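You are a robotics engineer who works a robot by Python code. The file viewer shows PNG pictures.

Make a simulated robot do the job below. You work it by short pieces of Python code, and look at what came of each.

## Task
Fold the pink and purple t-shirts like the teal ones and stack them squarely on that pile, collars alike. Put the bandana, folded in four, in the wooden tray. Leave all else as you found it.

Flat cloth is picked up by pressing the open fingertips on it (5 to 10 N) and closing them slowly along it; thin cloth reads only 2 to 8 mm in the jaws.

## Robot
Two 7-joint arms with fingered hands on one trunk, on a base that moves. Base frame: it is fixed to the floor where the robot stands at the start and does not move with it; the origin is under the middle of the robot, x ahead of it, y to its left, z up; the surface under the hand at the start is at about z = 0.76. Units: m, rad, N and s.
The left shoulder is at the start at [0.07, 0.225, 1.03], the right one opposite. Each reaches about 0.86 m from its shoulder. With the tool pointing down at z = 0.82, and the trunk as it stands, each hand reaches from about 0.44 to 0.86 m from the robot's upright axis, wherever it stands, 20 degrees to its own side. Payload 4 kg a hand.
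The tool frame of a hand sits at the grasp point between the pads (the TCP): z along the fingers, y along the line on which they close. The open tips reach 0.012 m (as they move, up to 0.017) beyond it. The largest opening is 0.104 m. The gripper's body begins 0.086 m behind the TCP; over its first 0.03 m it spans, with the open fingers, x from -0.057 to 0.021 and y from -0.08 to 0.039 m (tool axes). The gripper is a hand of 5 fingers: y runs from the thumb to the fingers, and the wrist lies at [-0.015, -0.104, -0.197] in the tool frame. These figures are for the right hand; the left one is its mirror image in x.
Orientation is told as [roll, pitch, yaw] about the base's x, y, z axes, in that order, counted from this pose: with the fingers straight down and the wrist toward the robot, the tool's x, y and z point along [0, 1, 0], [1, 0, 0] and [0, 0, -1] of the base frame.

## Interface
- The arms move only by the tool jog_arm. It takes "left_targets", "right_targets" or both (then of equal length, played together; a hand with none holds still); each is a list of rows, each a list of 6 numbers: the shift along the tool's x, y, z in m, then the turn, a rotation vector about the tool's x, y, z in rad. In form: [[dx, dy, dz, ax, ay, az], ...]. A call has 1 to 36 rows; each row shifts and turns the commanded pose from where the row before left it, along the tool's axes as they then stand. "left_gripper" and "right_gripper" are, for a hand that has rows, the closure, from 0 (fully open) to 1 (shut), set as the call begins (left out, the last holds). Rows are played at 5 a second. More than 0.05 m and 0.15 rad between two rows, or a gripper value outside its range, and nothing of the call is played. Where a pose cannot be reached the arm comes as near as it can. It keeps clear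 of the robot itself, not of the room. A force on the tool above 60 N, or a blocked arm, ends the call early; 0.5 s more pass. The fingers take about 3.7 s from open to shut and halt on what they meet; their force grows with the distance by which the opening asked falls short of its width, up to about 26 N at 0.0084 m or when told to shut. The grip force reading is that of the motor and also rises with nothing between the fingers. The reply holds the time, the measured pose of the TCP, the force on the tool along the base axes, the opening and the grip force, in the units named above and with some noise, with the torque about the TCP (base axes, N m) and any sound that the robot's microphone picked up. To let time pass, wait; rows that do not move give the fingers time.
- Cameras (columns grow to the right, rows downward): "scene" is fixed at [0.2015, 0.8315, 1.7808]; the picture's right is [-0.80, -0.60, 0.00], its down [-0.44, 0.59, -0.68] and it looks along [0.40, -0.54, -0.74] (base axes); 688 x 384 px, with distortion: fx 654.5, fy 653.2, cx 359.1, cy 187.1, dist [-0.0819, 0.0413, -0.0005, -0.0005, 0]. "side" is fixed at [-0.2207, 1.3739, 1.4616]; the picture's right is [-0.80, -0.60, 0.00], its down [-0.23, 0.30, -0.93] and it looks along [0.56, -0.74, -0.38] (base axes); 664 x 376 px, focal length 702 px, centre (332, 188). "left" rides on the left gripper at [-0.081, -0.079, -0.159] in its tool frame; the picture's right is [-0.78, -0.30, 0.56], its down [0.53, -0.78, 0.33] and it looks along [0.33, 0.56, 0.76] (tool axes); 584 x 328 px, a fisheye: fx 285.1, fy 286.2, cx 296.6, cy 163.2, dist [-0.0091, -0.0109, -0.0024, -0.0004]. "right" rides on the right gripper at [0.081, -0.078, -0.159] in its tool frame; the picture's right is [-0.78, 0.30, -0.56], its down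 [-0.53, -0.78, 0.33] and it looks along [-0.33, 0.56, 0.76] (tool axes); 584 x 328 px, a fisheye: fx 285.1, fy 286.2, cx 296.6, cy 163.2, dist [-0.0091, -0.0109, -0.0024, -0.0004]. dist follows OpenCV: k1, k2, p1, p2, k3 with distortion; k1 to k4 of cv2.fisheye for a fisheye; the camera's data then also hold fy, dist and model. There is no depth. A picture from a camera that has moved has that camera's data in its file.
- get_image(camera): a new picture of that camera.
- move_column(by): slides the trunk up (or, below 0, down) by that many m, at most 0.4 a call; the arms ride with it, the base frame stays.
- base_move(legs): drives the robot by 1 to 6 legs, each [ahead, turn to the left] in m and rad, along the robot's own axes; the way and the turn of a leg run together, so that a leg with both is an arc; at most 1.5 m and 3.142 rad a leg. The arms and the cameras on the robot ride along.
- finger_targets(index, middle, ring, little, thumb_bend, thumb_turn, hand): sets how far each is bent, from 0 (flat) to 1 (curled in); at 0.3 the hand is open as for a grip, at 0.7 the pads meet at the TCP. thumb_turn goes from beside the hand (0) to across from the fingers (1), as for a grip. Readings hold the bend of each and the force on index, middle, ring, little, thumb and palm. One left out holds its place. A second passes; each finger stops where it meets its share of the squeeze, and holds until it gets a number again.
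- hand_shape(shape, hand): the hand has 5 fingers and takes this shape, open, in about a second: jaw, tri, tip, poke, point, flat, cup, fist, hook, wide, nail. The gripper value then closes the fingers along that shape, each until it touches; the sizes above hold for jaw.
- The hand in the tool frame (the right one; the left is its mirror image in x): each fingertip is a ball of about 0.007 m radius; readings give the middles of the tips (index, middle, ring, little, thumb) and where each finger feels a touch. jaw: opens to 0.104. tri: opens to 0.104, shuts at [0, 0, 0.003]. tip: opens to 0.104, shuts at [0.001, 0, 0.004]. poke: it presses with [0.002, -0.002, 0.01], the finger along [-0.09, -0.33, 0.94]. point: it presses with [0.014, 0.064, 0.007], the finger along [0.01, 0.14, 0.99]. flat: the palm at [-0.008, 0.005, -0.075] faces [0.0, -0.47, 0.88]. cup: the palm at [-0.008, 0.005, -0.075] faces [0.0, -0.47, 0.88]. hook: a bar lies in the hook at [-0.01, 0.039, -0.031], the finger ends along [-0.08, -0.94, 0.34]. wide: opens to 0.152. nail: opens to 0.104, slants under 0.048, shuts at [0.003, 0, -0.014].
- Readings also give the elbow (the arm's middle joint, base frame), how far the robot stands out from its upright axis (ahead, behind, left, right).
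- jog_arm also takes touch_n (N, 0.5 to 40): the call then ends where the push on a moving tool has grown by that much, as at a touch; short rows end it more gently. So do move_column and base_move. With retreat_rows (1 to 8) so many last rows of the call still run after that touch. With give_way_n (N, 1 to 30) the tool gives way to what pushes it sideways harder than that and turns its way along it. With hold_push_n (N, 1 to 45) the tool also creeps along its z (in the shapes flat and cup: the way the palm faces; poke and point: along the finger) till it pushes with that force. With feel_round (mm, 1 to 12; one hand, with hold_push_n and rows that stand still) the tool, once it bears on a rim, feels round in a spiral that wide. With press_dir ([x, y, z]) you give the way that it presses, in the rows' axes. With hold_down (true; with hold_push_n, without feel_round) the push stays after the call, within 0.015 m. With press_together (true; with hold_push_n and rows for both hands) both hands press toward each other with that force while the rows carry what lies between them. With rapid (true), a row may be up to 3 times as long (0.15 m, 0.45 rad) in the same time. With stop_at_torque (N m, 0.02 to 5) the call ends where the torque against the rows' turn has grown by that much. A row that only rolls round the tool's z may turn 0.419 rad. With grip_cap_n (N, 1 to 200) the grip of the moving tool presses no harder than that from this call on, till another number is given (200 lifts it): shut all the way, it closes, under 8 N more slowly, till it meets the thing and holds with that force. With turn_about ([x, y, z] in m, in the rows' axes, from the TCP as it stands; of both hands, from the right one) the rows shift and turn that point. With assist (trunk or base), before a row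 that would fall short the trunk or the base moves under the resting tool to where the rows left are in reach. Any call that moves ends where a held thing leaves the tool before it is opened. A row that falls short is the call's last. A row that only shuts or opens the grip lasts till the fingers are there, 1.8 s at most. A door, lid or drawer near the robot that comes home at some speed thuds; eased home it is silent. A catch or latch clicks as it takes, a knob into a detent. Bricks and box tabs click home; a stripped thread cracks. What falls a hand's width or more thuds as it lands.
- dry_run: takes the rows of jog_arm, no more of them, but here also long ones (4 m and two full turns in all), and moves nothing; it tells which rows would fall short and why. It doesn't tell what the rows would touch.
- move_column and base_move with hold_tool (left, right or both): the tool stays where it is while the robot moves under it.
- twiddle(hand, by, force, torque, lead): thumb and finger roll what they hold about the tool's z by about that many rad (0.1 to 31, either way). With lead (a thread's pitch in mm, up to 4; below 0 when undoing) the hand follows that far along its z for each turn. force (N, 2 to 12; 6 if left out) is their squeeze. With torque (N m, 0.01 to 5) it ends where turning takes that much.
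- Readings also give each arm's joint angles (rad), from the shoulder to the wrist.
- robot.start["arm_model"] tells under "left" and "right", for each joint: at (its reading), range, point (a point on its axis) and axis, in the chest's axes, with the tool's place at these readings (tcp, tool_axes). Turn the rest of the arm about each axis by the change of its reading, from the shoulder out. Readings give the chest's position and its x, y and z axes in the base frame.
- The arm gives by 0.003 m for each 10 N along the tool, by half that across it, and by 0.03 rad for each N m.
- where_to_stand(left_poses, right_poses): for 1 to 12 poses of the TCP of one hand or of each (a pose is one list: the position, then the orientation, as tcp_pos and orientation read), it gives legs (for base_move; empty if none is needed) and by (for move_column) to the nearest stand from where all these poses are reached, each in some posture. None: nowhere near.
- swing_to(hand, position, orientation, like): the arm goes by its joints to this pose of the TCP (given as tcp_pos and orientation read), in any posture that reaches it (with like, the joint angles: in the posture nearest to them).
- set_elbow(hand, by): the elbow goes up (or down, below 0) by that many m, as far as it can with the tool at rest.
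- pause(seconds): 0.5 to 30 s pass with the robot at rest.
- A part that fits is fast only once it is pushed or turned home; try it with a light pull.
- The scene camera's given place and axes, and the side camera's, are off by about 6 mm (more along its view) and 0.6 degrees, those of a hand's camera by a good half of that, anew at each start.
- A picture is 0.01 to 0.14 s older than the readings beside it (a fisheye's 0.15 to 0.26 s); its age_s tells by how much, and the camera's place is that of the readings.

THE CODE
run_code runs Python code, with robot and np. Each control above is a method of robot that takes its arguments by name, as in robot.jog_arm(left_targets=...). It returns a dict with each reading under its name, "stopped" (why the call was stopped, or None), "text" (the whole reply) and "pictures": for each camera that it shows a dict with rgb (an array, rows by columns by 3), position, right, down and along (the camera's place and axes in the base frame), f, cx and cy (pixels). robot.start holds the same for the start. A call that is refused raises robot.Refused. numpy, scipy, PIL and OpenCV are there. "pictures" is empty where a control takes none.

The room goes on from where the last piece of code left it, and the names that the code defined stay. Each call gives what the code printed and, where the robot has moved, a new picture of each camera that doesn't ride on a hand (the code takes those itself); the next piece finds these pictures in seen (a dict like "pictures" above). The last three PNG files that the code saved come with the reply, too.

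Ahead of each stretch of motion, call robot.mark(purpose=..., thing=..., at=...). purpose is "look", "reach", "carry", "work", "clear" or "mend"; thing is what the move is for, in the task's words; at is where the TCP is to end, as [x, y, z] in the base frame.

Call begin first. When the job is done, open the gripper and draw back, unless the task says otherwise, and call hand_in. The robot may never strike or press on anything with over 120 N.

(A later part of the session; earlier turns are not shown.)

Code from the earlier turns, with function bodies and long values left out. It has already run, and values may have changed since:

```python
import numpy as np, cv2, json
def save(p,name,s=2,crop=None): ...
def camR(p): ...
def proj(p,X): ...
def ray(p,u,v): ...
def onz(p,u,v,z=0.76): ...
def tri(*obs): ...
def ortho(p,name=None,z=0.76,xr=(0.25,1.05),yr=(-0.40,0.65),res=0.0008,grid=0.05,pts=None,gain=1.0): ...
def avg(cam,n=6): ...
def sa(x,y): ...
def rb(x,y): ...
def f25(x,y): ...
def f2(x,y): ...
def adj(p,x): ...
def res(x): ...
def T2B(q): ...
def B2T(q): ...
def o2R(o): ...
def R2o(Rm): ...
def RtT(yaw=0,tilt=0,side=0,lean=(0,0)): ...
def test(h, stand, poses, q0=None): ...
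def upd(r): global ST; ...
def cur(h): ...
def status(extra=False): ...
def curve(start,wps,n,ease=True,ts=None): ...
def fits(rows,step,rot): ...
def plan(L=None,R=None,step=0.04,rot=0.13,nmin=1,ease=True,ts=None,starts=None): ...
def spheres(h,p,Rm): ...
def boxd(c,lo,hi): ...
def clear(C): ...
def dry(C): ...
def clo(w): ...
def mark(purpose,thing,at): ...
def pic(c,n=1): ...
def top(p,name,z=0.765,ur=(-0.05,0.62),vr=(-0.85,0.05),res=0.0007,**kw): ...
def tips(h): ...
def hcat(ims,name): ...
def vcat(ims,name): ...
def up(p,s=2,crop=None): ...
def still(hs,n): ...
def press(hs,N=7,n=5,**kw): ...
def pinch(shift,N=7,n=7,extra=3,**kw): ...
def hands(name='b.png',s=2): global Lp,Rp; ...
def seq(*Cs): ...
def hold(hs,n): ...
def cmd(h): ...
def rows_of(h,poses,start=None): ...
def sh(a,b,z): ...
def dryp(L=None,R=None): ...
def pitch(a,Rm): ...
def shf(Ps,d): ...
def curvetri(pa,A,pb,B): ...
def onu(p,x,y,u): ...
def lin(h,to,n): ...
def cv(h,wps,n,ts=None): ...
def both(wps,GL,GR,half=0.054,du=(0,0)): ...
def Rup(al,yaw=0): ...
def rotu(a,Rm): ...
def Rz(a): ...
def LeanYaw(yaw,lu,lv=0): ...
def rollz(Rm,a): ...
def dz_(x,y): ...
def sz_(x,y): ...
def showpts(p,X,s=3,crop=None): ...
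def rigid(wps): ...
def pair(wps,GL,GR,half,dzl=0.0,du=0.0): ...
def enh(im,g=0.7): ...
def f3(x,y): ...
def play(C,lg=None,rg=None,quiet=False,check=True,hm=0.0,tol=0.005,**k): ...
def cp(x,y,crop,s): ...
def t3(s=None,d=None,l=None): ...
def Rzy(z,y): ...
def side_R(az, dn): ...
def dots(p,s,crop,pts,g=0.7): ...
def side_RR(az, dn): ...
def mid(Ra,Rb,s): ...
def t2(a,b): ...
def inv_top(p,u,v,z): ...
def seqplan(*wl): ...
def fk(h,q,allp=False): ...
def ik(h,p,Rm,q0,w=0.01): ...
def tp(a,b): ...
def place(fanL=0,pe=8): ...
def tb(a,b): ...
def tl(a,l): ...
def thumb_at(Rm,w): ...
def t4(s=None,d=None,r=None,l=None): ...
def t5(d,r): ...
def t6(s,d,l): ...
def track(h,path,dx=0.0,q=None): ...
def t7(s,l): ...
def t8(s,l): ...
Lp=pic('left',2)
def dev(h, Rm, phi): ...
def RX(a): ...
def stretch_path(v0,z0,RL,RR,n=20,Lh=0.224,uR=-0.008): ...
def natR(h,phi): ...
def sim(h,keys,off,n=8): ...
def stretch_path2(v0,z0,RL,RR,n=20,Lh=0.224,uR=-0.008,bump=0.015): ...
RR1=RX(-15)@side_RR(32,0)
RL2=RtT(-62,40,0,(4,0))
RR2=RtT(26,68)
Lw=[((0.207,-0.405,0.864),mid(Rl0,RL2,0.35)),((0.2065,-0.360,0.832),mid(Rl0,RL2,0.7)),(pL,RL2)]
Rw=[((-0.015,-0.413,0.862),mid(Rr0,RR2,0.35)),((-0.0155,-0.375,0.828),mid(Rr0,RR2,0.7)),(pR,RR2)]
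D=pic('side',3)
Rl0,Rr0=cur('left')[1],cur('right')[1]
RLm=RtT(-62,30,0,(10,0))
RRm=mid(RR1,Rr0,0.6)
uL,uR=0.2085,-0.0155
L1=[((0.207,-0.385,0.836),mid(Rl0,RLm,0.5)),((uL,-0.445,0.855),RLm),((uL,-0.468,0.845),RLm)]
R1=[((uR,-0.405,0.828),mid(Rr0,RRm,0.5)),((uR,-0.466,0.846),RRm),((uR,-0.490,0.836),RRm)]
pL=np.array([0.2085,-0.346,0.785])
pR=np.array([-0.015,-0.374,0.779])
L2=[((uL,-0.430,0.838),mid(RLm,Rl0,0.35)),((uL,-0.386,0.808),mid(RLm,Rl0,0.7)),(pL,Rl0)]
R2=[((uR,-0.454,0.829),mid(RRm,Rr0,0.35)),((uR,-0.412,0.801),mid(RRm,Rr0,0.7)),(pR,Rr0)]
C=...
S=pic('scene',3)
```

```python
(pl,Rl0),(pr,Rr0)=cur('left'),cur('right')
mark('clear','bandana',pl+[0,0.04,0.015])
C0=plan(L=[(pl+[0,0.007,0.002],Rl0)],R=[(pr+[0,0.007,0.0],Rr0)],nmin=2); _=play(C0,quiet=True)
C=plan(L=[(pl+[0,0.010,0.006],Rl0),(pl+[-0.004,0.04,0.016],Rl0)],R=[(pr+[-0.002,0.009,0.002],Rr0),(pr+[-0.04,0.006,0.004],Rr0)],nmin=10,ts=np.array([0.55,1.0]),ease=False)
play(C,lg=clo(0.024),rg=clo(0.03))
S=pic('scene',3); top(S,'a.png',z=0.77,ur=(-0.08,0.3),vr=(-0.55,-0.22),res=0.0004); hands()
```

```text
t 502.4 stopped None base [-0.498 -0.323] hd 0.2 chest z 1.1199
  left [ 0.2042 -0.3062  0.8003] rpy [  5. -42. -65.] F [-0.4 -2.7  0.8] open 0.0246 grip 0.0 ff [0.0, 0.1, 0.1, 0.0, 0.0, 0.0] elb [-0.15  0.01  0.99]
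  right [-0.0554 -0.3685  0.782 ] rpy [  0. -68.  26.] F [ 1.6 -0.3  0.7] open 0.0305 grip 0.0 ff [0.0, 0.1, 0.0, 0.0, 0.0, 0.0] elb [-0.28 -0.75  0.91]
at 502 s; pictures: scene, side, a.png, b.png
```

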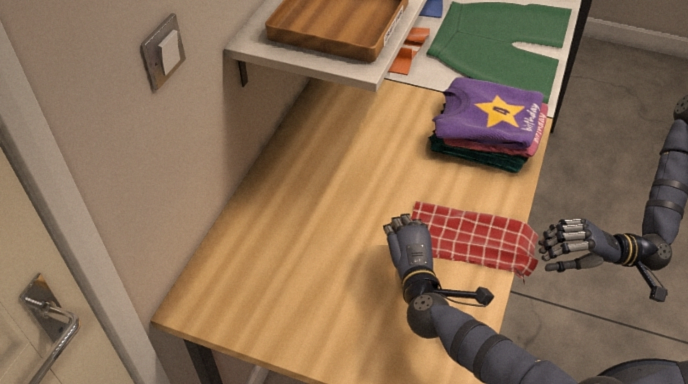

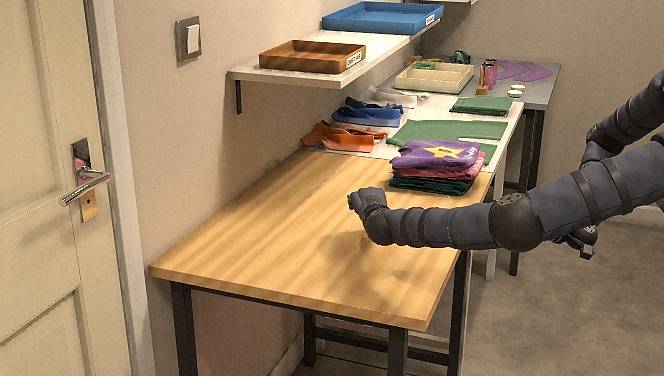

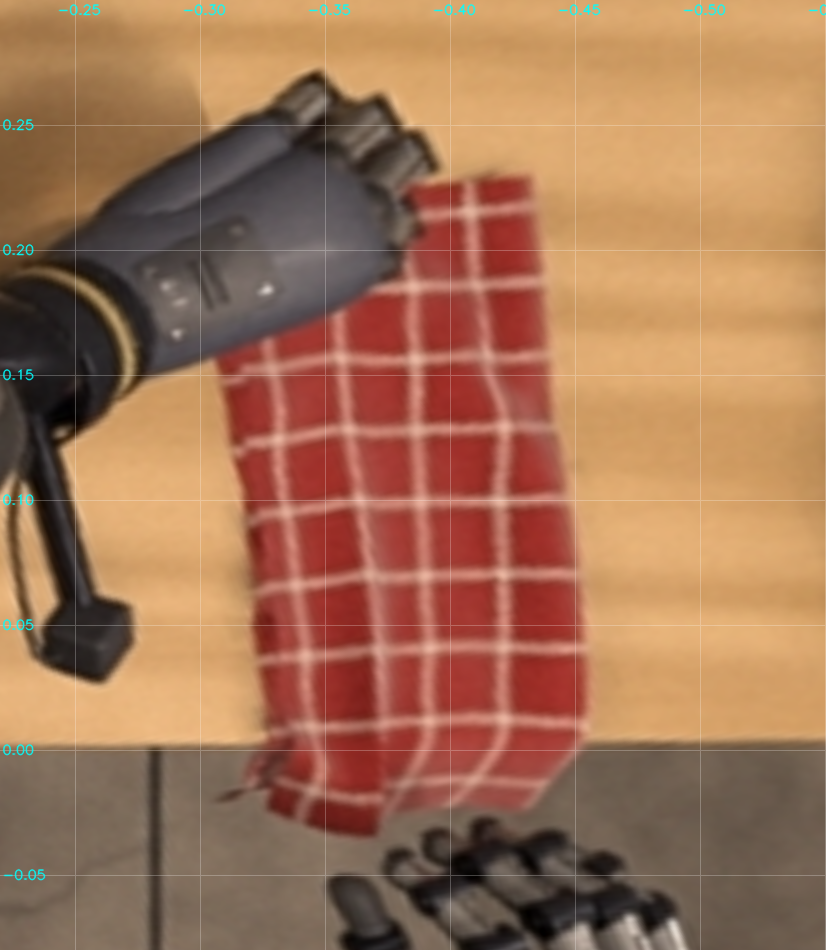

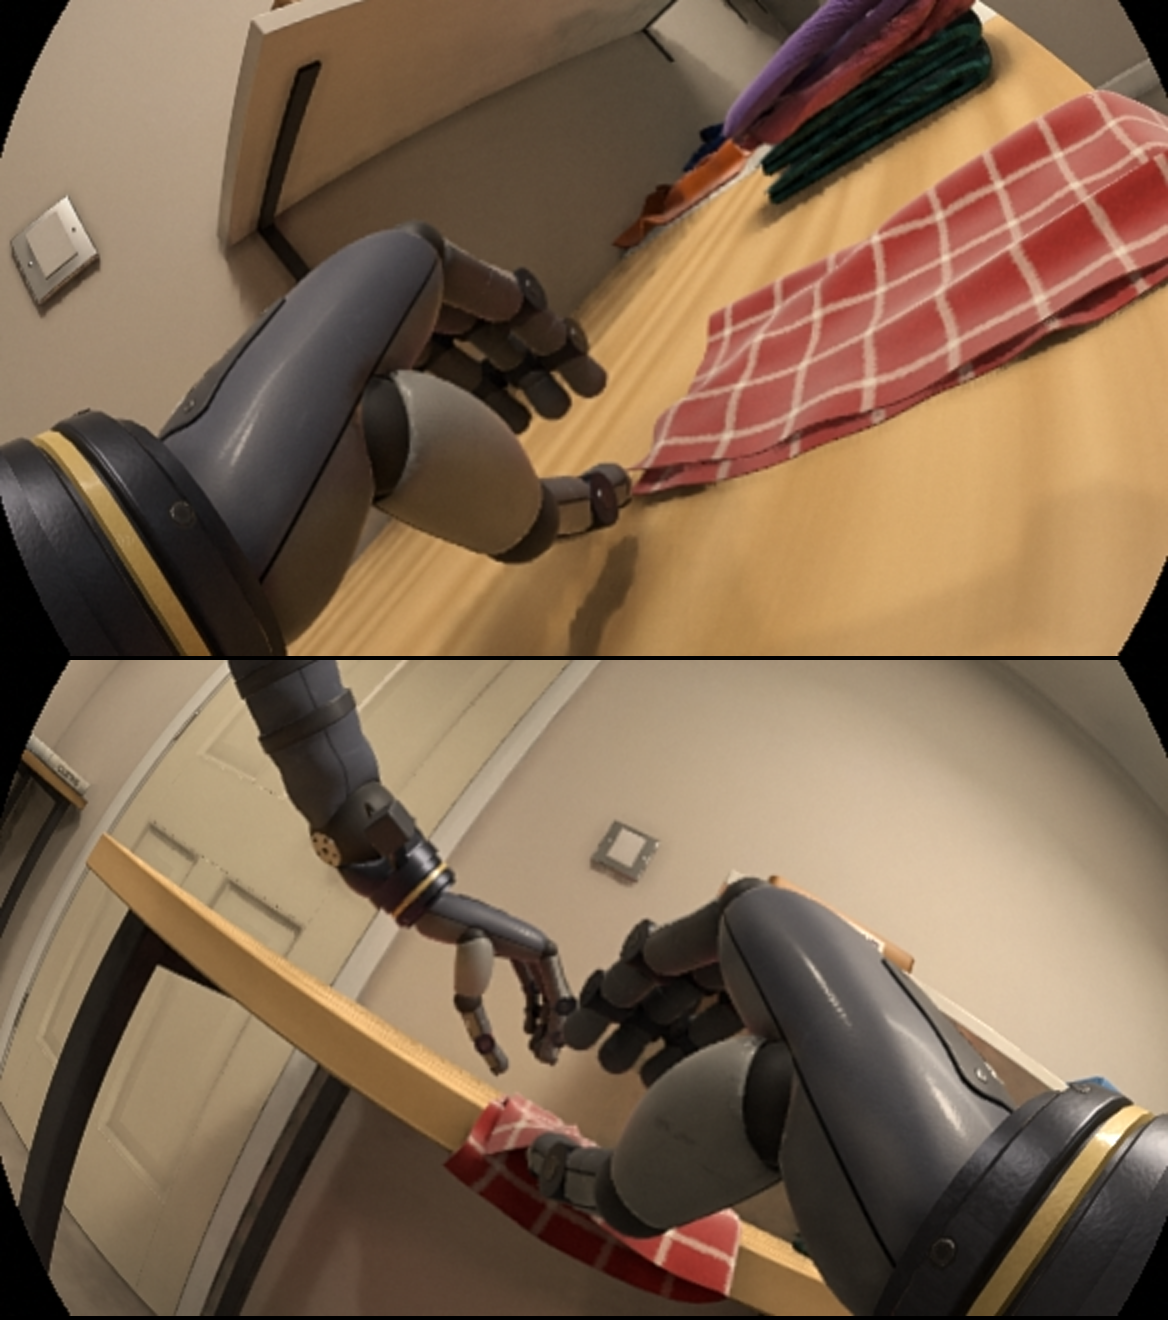

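```python
(pl,Rl0),(pr,Rr0)=cur('left'),cur('right')
GL2=RtT(-22,65); GR2=RtT(30,65)
qL=np.array([-0.05,-0.352,0.752]); qR=np.array([-0.055,-0.441,0.752])
Lw=[((0.15,-0.30,0.845),mid(Rl0,GL2,0.15)),((0.02,-0.315,0.85),mid(Rl0,GL2,0.55)),((-0.05,-0.34,0.80),mid(Rl0,GL2,0.9)),(qL,GL2)]
Rw=[((-0.062,-0.39,0.776),mid(Rr0,GR2,0.3)),((-0.064,-0.425,0.763),mid(Rr0,GR2,0.7)),((-0.058,-0.439,0.754),GR2),(qR,GR2)]
C=plan(L=Lw,R=Rw,nmin=16,ts=np.array([0.22,0.55,0.82,1.0]))
print(len(C['left']),clear(C)); print(dryp(C['left'],C['right']))
# open thumb tip clearance to the table
for h in C: print(h,min(boxd(p+Rm@np.array([0,-0.05,0.002]),(0,-1.6,0.735),(0.6,0,0.775))-0.008 for p,Rm in C[h]))
mark('reach','bandana',qL)
play(C,lg=clo(0.085),rg=clo(0.085))
S=pic('scene',3); D=pic('side',3); top(S,'a.png',z=0.77,ur=(-0.08,0.3),vr=(-0.55,-0.22),res=0.0004); hands()
```

```text
16 {'left': {'shelf': np.float64(0.194), 'wall': np.float64(0.354), 'table': np.float64(0.042)}, 'right': {'shelf': np.float64(0.409), 'wall': np.float64(0.628), 'table': np.float64(0.048)}, 'hands': np.float64(0.043)}
every row is in reach
left -0.007839698344276773
right 0.06418642677667336
t 506.8 stopped None base [-0.498 -0.323] hd 0.2 chest z 1.1209
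  left [-0.0503 -0.3524  0.7525] rpy [ -0. -65. -22.] F [-1.  -2.   0.5] open 0.0861 grip 0.0 ff [0.0, 0.1, 0.0, 0.0, 0.1, 0.0] elb [-0.41  0.    0.81]
  right [-0.0558 -0.4403  0.752 ] rpy [  0. -65.  29.] F [1.3 0.1 2.2] open 0.0851 grip 0.0 ff [0.1, 0.0, 0.1, 0.0, 0.0, 0.0] elb [-0.3  -0.79  0.94]
at 507 s; pictures: scene, side, a.png, b.png
```

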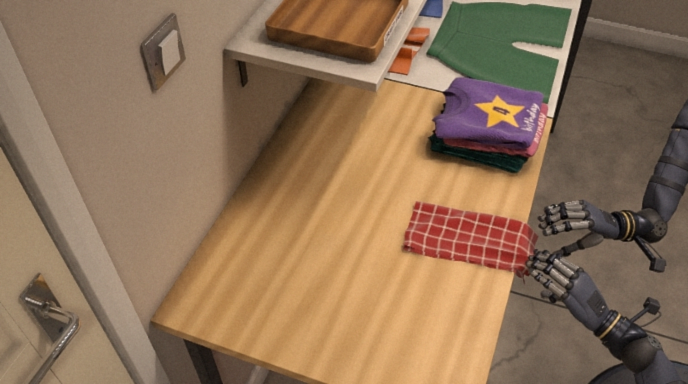

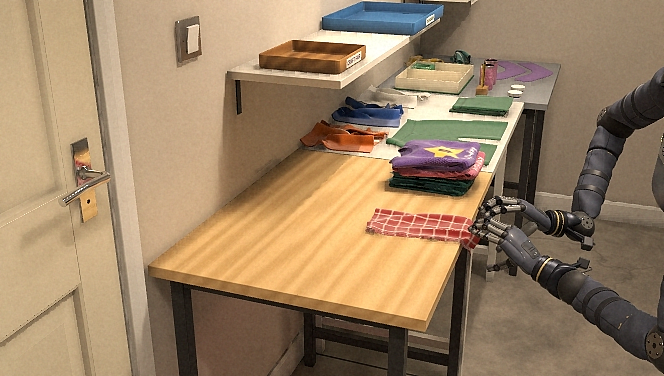

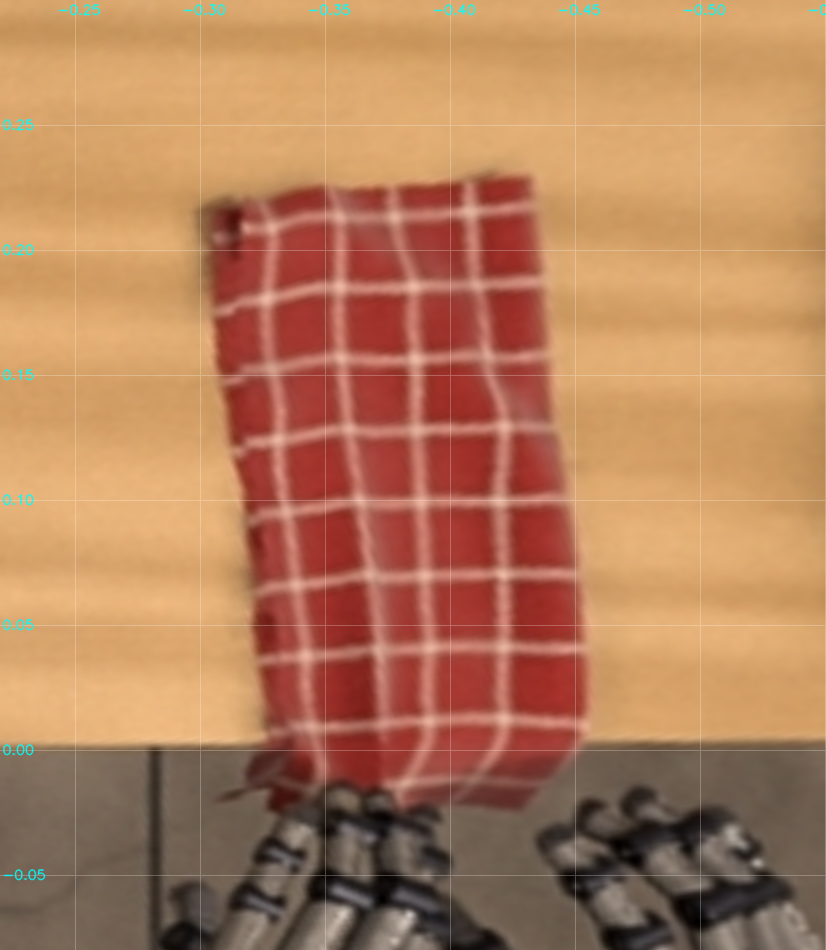

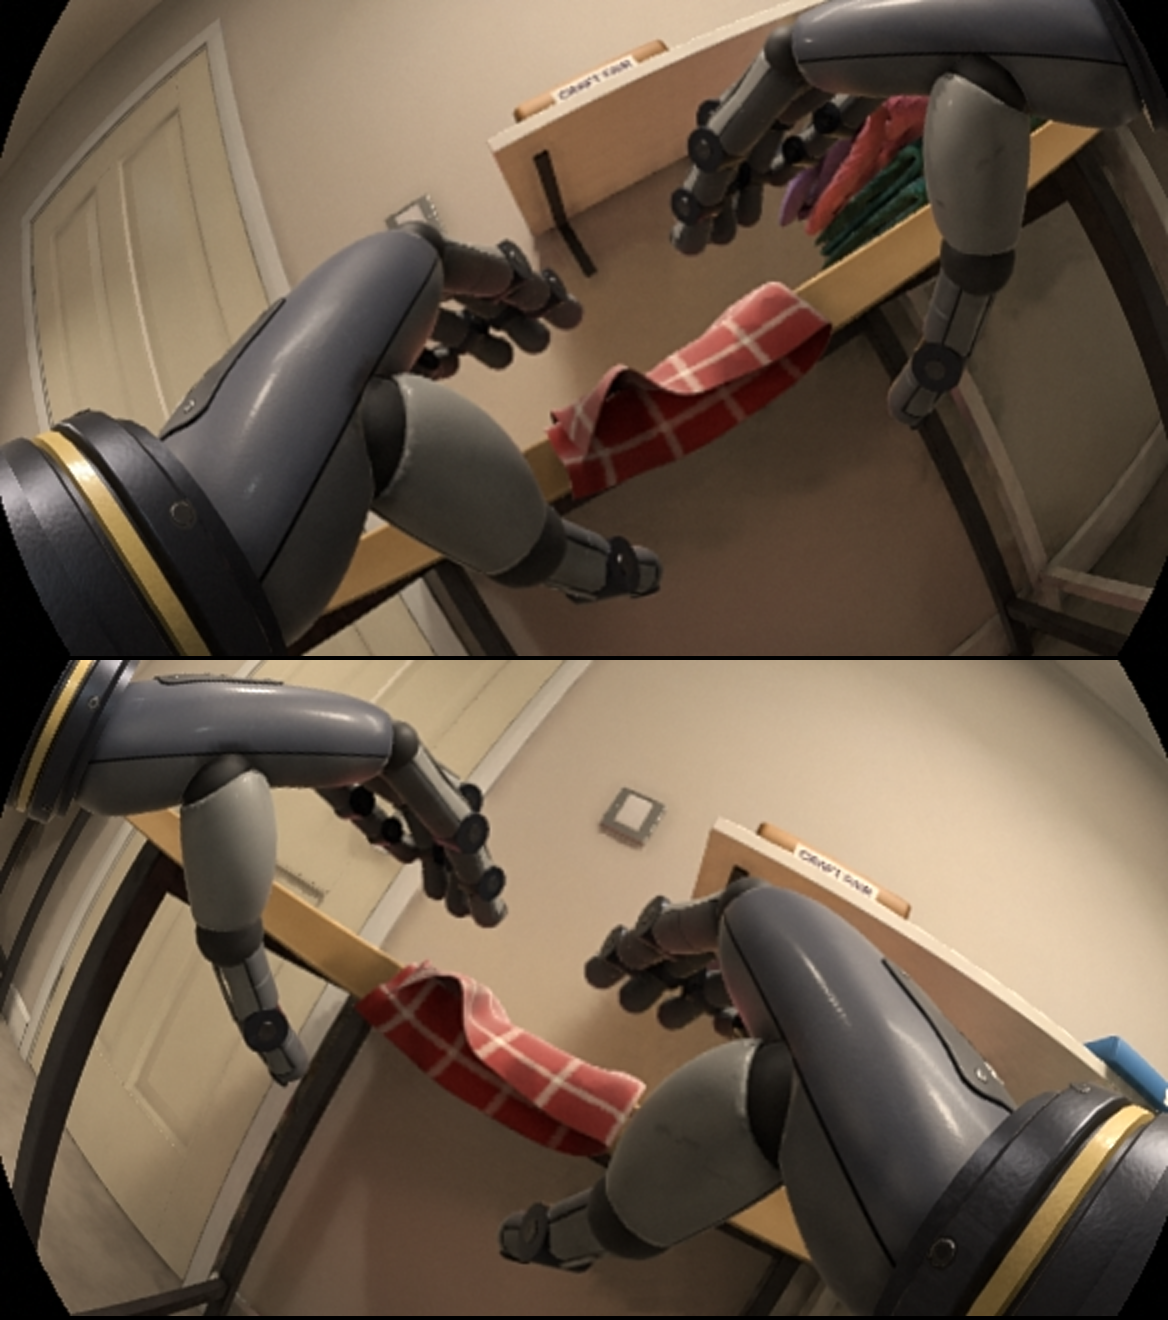

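```python
Lp=pic('left',3); Rp=pic('right',3)
vcat([enh(up(Lp,7,(260,130,430,260))),enh(up(Rp,7,(165,135,335,265)))],'a.png')
for a,b in [((573,498),(357,1008)),((610,485),(382,1032)),((680,457),(428,1075)),((742,420),(487,1112)),((793,380),(553,1147))]:
    print(tri((Lp,a[0]/2-0.25,a[1]/2-0.25),(Rp,b[0]/2-0.25,(b[1]-660)/2-0.25)))
print(tips('left').round(3),tips('right').round(3))
```

```text
(array([-0.0159, -0.329 ,  0.7322]), [0.003, 0.003])
(array([-0.0111, -0.3441,  0.7292]), [0.0029, 0.0029])
(array([-0.0119, -0.3743,  0.7248]), [0.0028, 0.0028])
(array([-0.0081, -0.4046,  0.7244]), [0.0024, 0.0024])
(array([ 0.0024, -0.4356,  0.7257]), [0.0026, 0.0026])
[[-0.029 -0.368  0.797]
 [-0.024 -0.351  0.795]
 [-0.019 -0.335  0.797]
 [-0.028 -0.316  0.803]
 [-0.067 -0.346  0.706]] [[-0.037 -0.423  0.796]
 [-0.029 -0.438  0.794]
 [-0.023 -0.454  0.796]
 [-0.027 -0.474  0.803]
 [-0.072 -0.45   0.705]]
at 507 s; pictures: a.png
```

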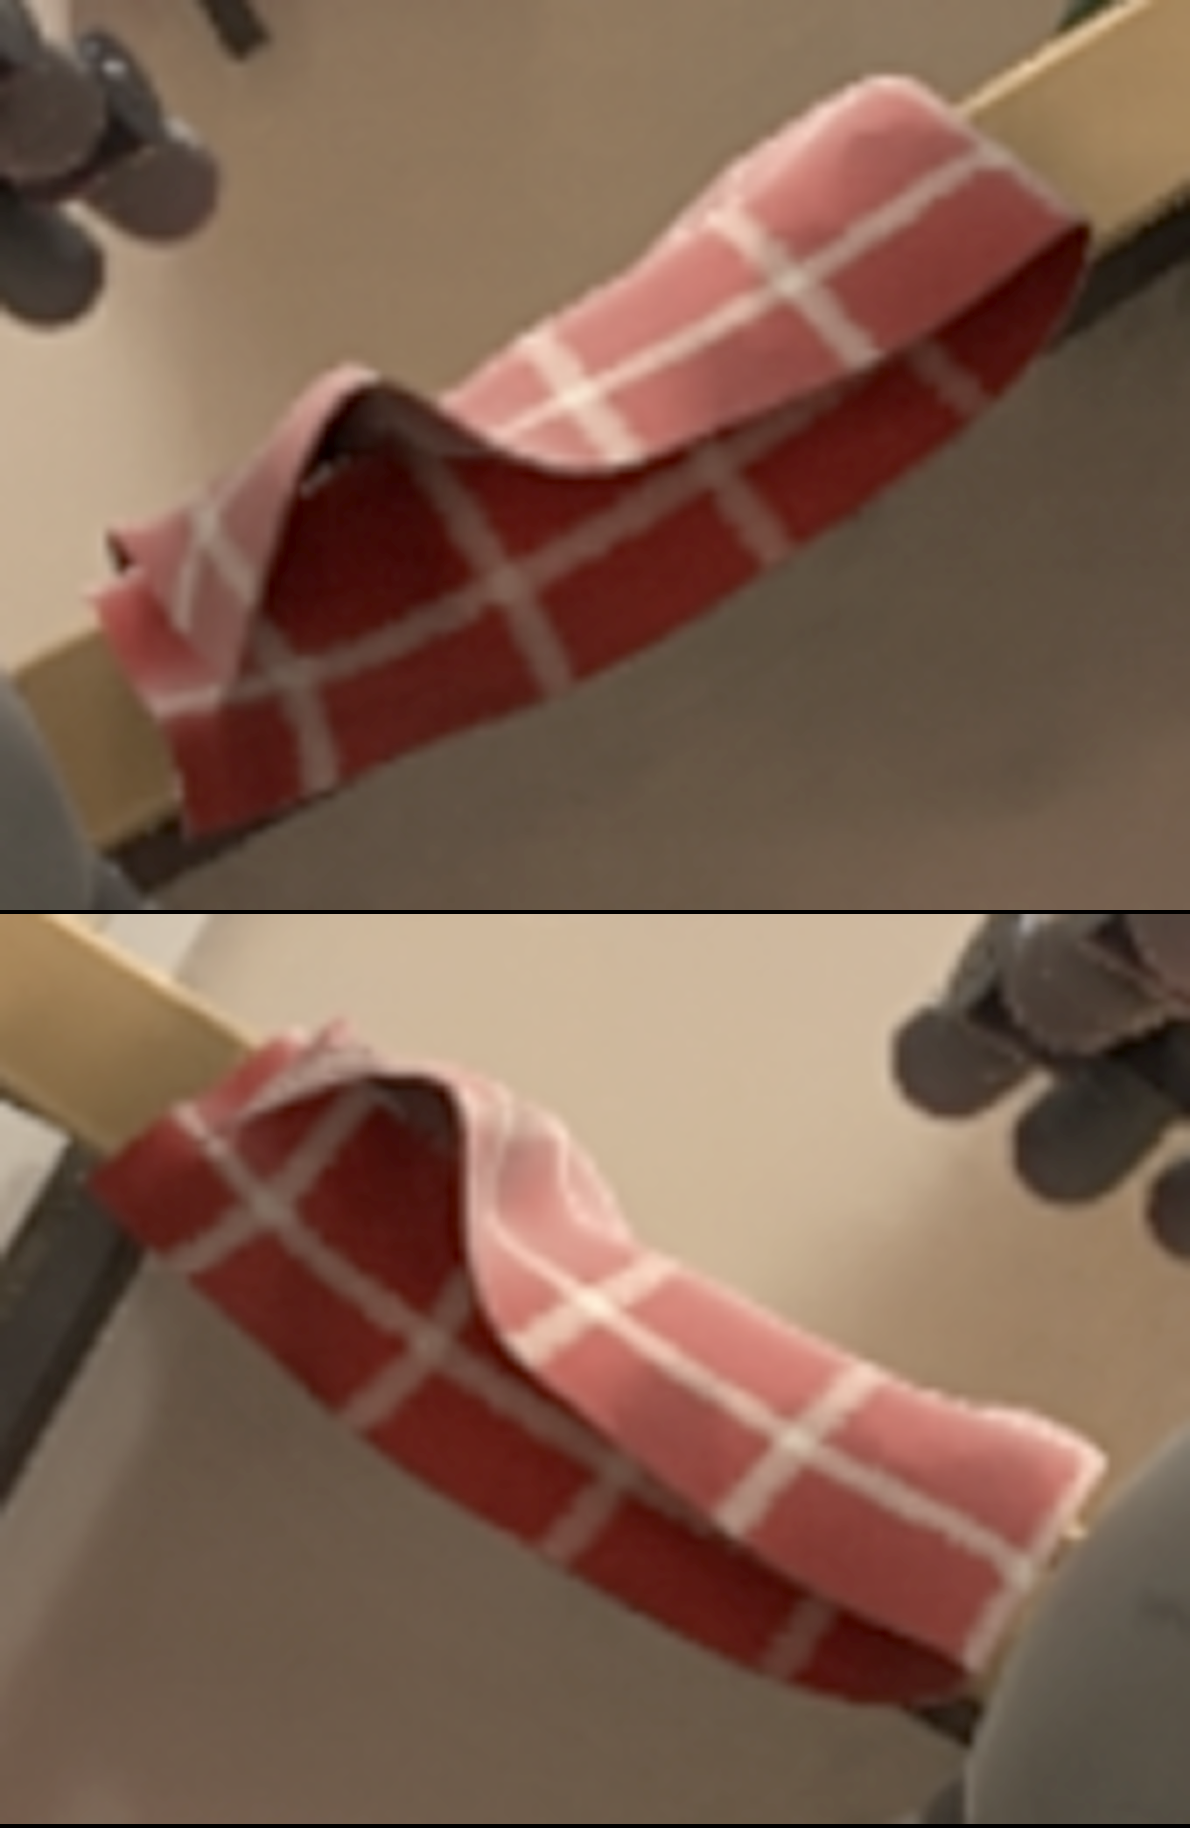

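```python
pts=[*tips('left'),*tips('right'),(0.307,-0.386,1.066),(0.307,-0.386,1.089)]+[(0,v,z) for v in (-0.25,-0.3,-0.48,-0.55) for z in (0.761,0.735)]
vcat([dots(Lp,3,(0,0,584,328),pts),dots(Rp,3,(0,0,584,328),pts)],'a.png')
def onplane(p,x,y,o,n):
    d=ray(p,x,y); return p['position']+d*((np.array(o)-p['position'])@n)/(d@n)
pr,Rr=cur('right')
for nm,(x,y) in dict(tip=(908,405),ip=(935,370),mcp=(975,272),cmc=(985,90)).items():
    print(nm,(Rr.T@(onplane(Lp,x/2,y/2,pr+Rr[:,0]*0.003,Rr[:,0])-pr)).round(3))
print(S['position'])
```

```text
tip [ 0.003 -0.049  0.007]
ip [ 0.003 -0.049 -0.011]
mcp [ 0.003 -0.044 -0.046]
cmc [ 0.003 -0.024 -0.092]
[0.02662249 0.43865809 1.78126811]
at 507 s; pictures: a.png
```

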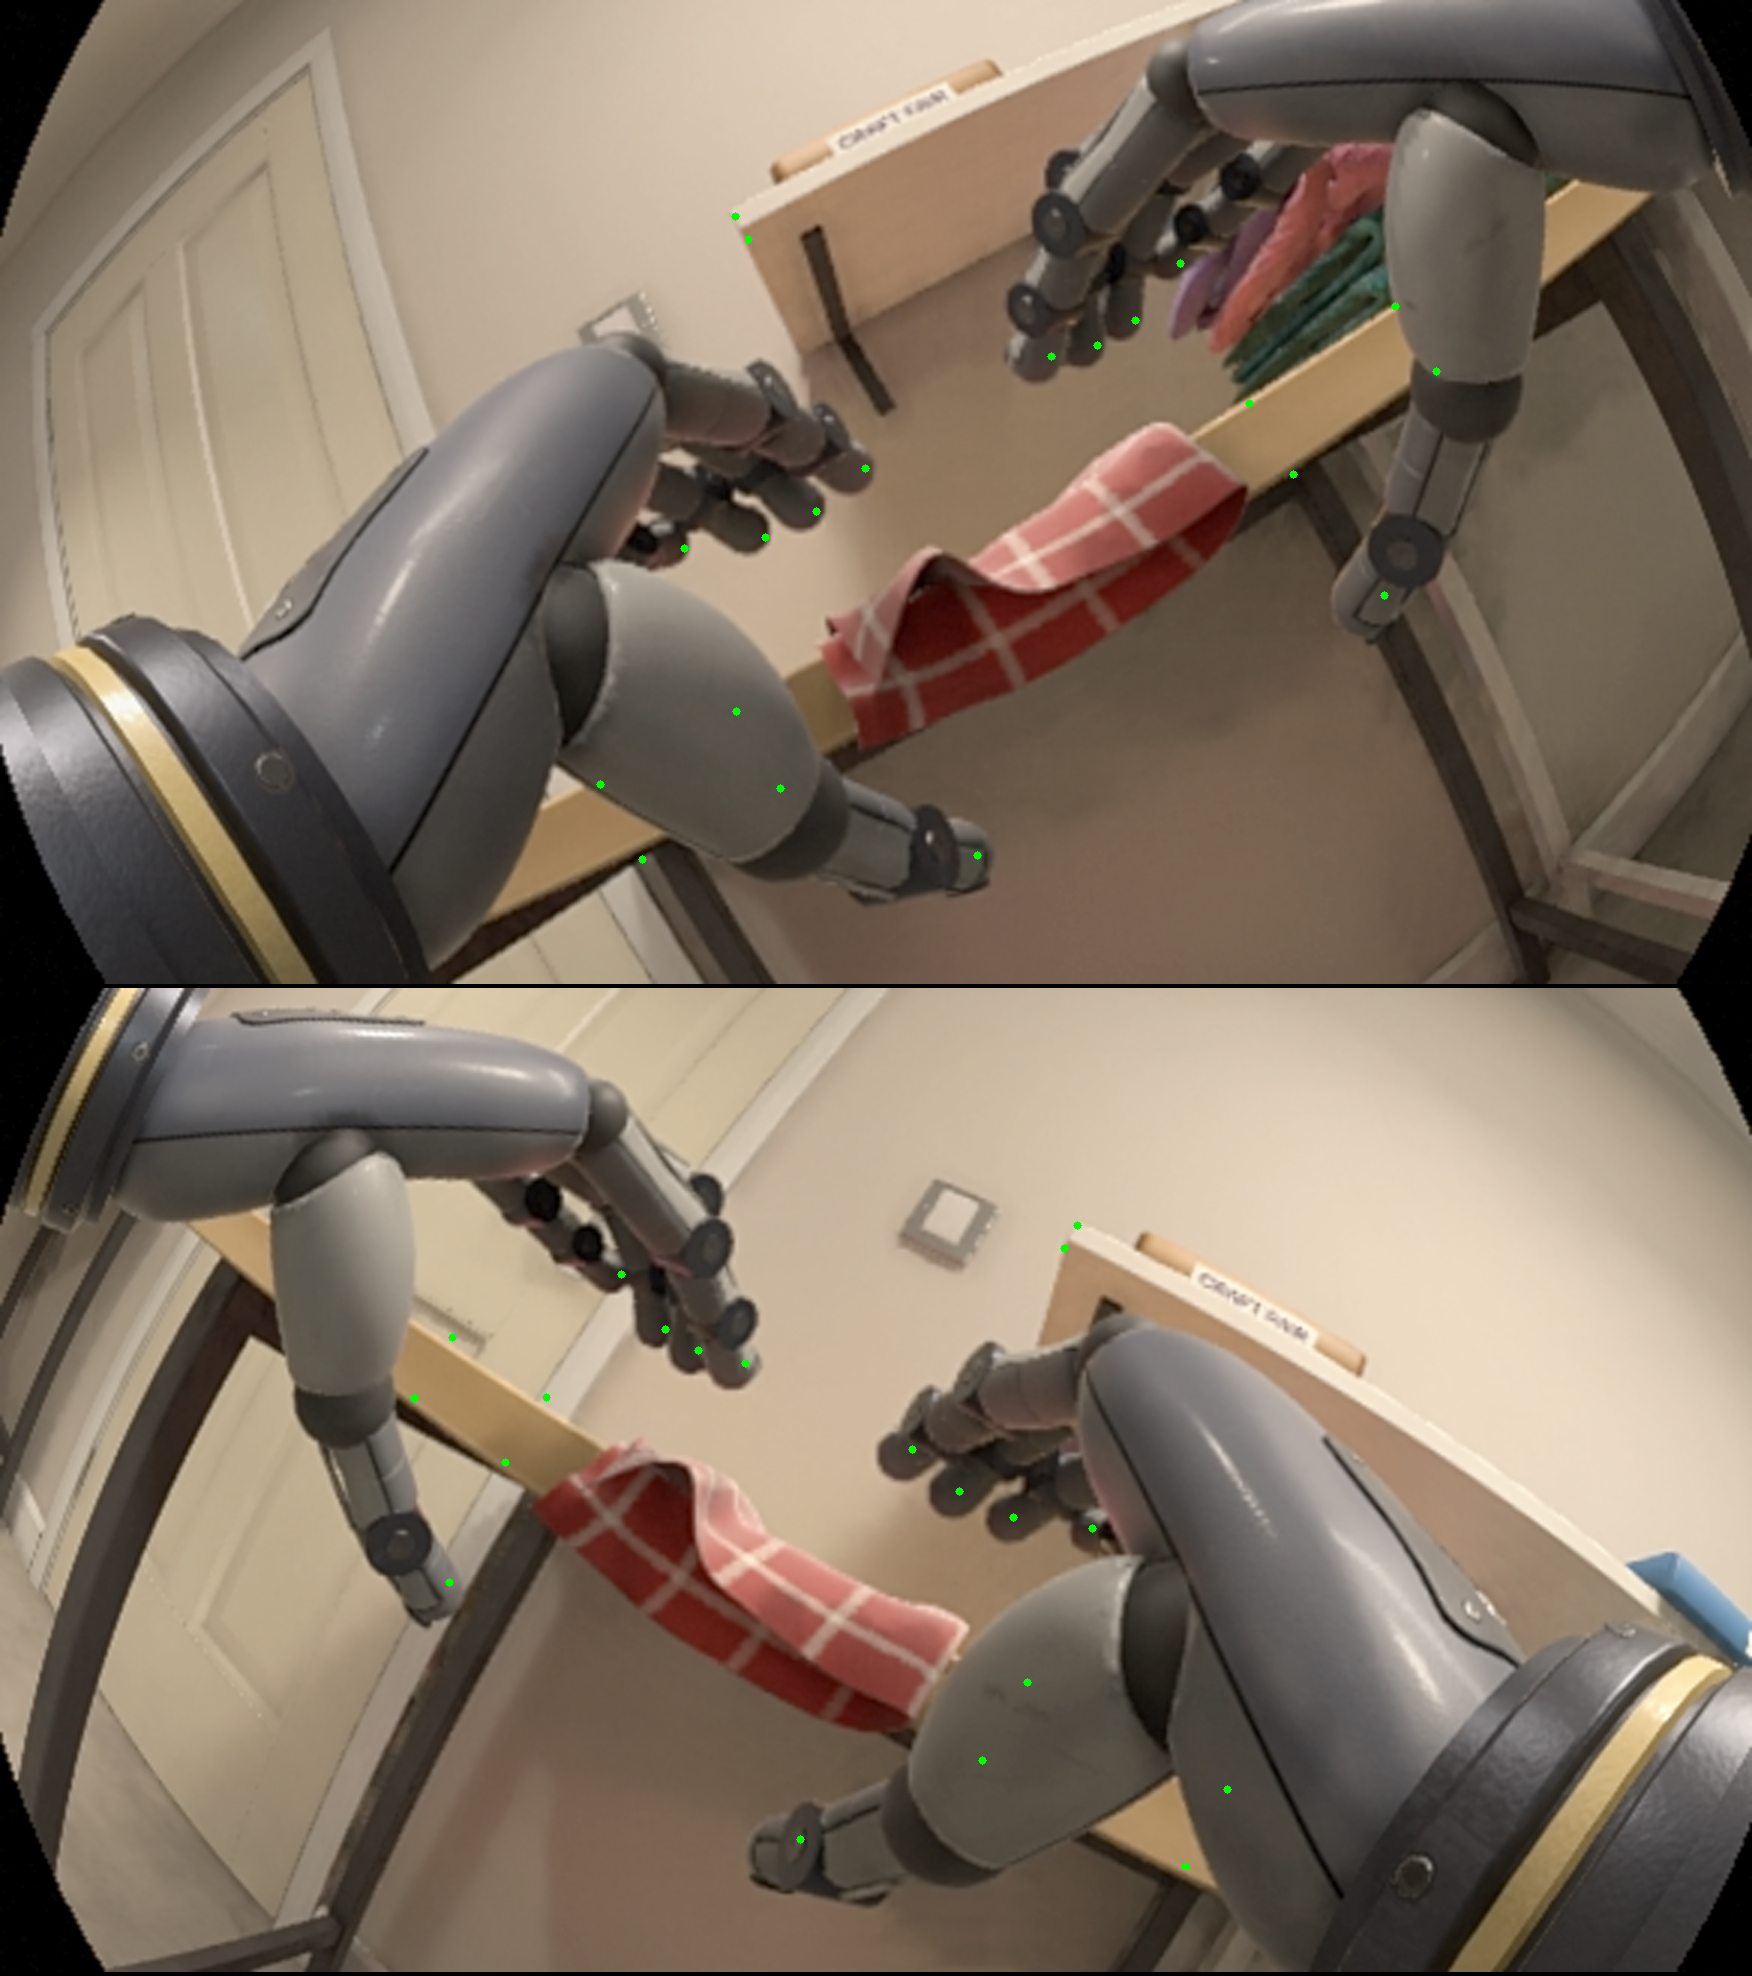

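```python
GL3=RtT(-22,80); GR3=RtT(30,80); vL,vR=-0.345,-0.434
def tcp_for_thumb(Rm,u,v,z,w):
    return np.array([u,v,z])-Rm@np.array([0,-0.008-0.5*w,0.003])
C=plan(L=[(tcp_for_thumb(GL3,-0.03,vL,0.707,0.075),mid(cur('left')[1],GL3,0.8)),(tcp_for_thumb(GL3,0.005,vL,0.709,0.075),GL3)],
       R=[(tcp_for_thumb(GR3,-0.03,vR,0.707,0.075),mid(cur('right')[1],GR3,0.8)),(tcp_for_thumb(GR3,0.007,vR,0.708,0.075),GR3)],nmin=8)
print(clear(C),dryp(C['left'],C['right']))
mark('reach','bandana',C['left'][-1][0])
play(C,lg=clo(0.075),rg=clo(0.075))
print(tips('left').round(3),tips('right').round(3))
hands()
```

```text
{'left': {'shelf': np.float64(0.389), 'wall': np.float64(0.579), 'table': np.float64(0.011)}, 'right': {'shelf': np.float64(0.38), 'wall': np.float64(0.574), 'table': np.float64(0.008)}, 'hands': np.float64(0.032)} every row is in reach
t 509.4 stopped None base [-0.498 -0.323] hd 0.2 chest z 1.1213
  left [ 0.0094 -0.3468  0.7541] rpy [  1. -80. -23.] F [-0.4 -2.7 -1.3] open 0.0751 grip 0.0 ff [0.0, 0.1, 0.0, 0.1, 0.0, 0.0] elb [-0.34 -0.02  0.81]
  right [ 0.0117 -0.4321  0.7528] rpy [ -1. -80.  30.] F [2.5 0.1 2.6] open 0.0748 grip 0.1 ff [0.0, 0.1, 0.0, 0.0, 0.0, 0.1] elb [-0.26 -0.74  0.91]
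[[ 0.018 -0.358  0.797]
 [ 0.025 -0.342  0.798]
 [ 0.028 -0.325  0.799]
 [ 0.02  -0.306  0.799]
 [ 0.005 -0.345  0.709]] [[ 0.018 -0.421  0.797]
 [ 0.027 -0.436  0.795]
 [ 0.033 -0.452  0.797]
 [ 0.028 -0.472  0.8  ]
 [ 0.007 -0.434  0.708]]
at 509 s; pictures: scene, side, b.png
```

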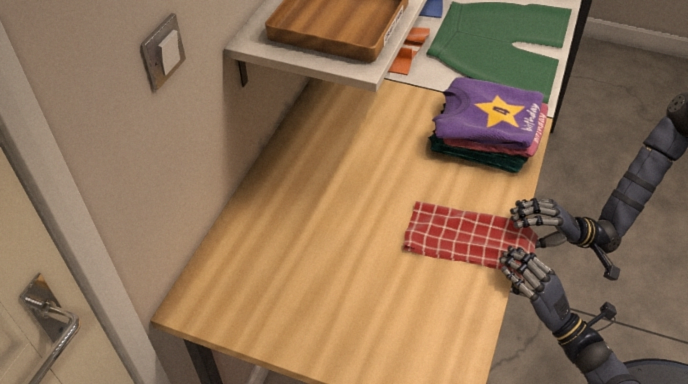

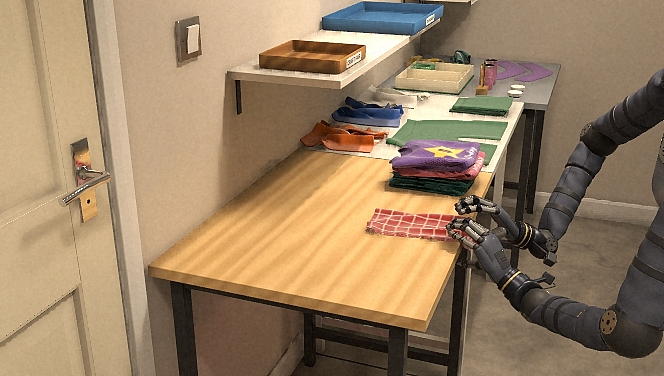

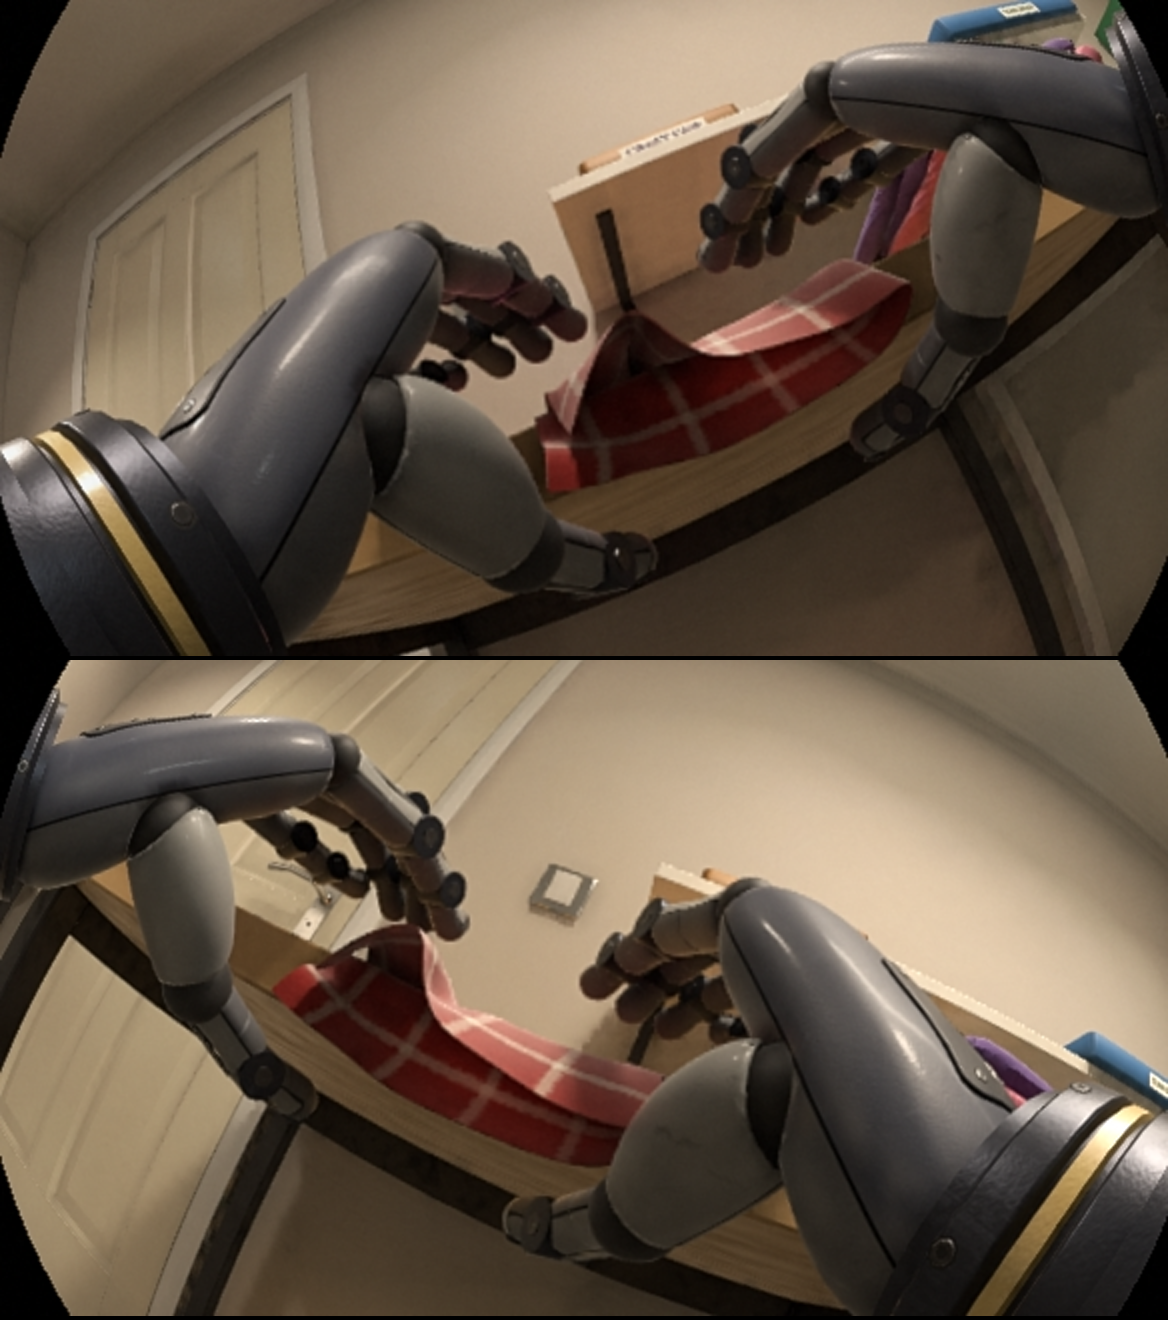

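```python
for a,b in [((548,490),(273,990)),((605,487),(305,1023)),((705,457),(378,1078)),((795,410),(465,1123)),((865,365),(558,1160))]:
    print(tri((Lp,a[0]/2-0.25,a[1]/2-0.25),(Rp,b[0]/2-0.25,(b[1]-660)/2-0.25)))
print('idx tips',tri((Lp,571/2,325/2),(Rp,452/2,(923-660)/2)),tri((Lp,715/2,256/2),(Rp,597/2,(982-660)/2)))
```

```text
(array([-0.0225, -0.3299,  0.7325]), [0.0038, 0.0038])
(array([-0.0165, -0.3442,  0.7285]), [0.0031, 0.0031])
(array([-0.0101, -0.374 ,  0.7249]), [0.0031, 0.0031])
(array([-0.0088, -0.4053,  0.725 ]), [0.0033, 0.0033])
(array([-0.005 , -0.4348,  0.7272]), [0.0034, 0.0034])
idx tips (array([ 0.0221, -0.3536,  0.7981]), [0.0023, 0.0023]) (array([ 0.0264, -0.4182,  0.8004]), [0.0028, 0.0028])
at 509 s; pictures: none, as the robot has not moved
```

```python
from scipy.interpolate import PchipInterpolator
tt=np.array([0,3,5.5,8,10,12.])
PL=np.array([(0.005,0.709),(-0.005,0.719),(-0.012,0.728),(-0.018,0.740),(-0.020,0.751),(-0.020,0.760)])
PR=np.array([(0.007,0.708),(0.004,0.718),(-0.005,0.724),(-0.013,0.736),(-0.017,0.748),(-0.018,0.760)])
C={'left':[],'right':[]}
for i in range(1,13):
    w=max(0.02,0.075-0.0056*i)
    for h,P,Rm,v in (('left',PL,GL3,vL),('right',PR,GR3,vR)):
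        u,z=PchipInterpolator(tt,P)(i); C[h].append((tcp_for_thumb(Rm,u,v,z,w),Rm))
print([np.round(p,3).tolist() for p,_ in C['right']])
mark('reach','bandana',C['left'][-1][0])
play(C,lg=clo(0.02),rg=clo(0.02))
hands(); S=pic('scene',3); top(S,'a.png',z=0.77,ur=(-0.08,0.3),vr=(-0.55,-0.22),res=0.0004)
```

```text
[[0.01, -0.432, 0.754], [0.009, -0.432, 0.755], [0.007, -0.432, 0.755], [0.004, -0.432, 0.755], [-0.001, -0.433, 0.754], [-0.005, -0.433, 0.755], [-0.009, -0.433, 0.757], [-0.012, -0.433, 0.759], [-0.015, -0.434, 0.762], [-0.017, -0.434, 0.766], [-0.018, -0.434, 0.772], [-0.018, -0.434, 0.778]]
t 511.5 stopped stopped in row 10 (left hand): the held thing left the tool; the commanded pose is now the measured one base [-0.498 -0.323] hd 0.2 chest z 1.1213
  left [-0.0187 -0.3452  0.7658] rpy [  1. -80. -23.] F [-0.1 -3.  -1.7] open 0.017 grip 0.1 ff [0.1, 0.0, 0.0, 0.0, 0.0, 0.1] elb [-0.36 -0.01  0.81]
  right [-0.0162 -0.4336  0.763 ] rpy [ -0. -80.  31.] F [ 3.1 -1.8  1.6] open 0.0095 grip 1.6 ff [0.0, 0.0, 0.0, 0.1, 0.0, 0.1] elb [-0.27 -0.76  0.92]
Traceback (most recent call last):
  File "code166", line 12, in <module>
    play(C,lg=clo(0.02),rg=clo(0.02))
    ~~~~^^^^^^^^^^^^^^^^^^^^^^^^^^^^^
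  File "code59", line 15, in play
    raise Exception('%s ended %.4f off; stopped: %s'%(h,e,r['stopped']))
Exception: left ended 0.0125 off; stopped: stopped in row 10 (left hand): the held thing left the tool; the commanded pose is now the measured one
at 512 s; pictures: scene, side
```

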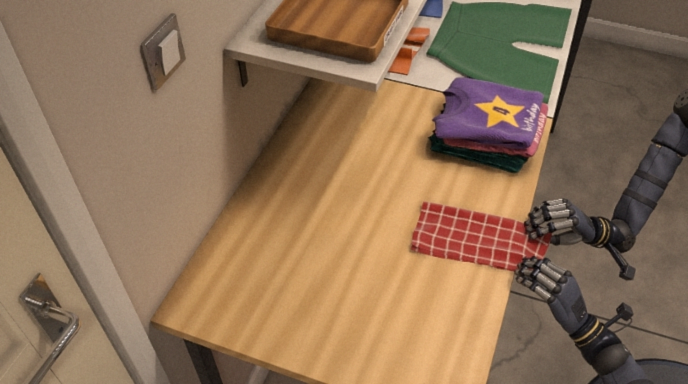

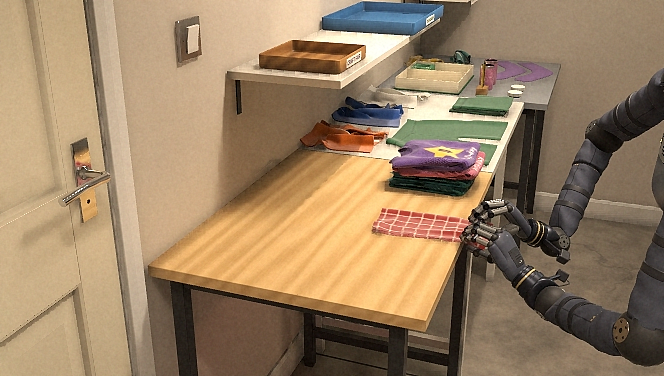

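```python
status(); print(tips('left').round(3),tips('right').round(3))
hands(); S=pic('scene',3); top(S,'a.png',z=0.77,ur=(-0.08,0.3),vr=(-0.55,-0.22),res=0.0004)
```

```text
t 511.5 stopped stopped in row 10 (left hand): the held thing left the tool; the commanded pose is now the measured one base [-0.498 -0.323] hd 0.2 chest z 1.1213
  left [-0.0187 -0.3452  0.7658] rpy [  1. -80. -23.] F [-0.1 -3.  -1.7] open 0.017 grip 0.1 ff [0.1, 0.0, 0.0, 0.0, 0.0, 0.1] elb [-0.36 -0.01  0.81]
  right [-0.0162 -0.4336  0.763 ] rpy [ -0. -80.  31.] F [ 3.1 -1.8  1.6] open 0.0095 grip 1.6 ff [0.0, 0.0, 0.0, 0.1, 0.0, 0.1] elb [-0.27 -0.76  0.92]
[[-0.014 -0.353  0.781]
 [-0.008 -0.337  0.782]
 [-0.007 -0.322  0.783]
 [-0.011 -0.302  0.786]
 [-0.019 -0.346  0.748]] [[-0.015 -0.427  0.77 ]
 [-0.007 -0.441  0.771]
 [-0.    -0.458  0.768]
 [-0.004 -0.476  0.773]
 [-0.017 -0.433  0.752]]
at 512 s; pictures: b.png, a.png
```

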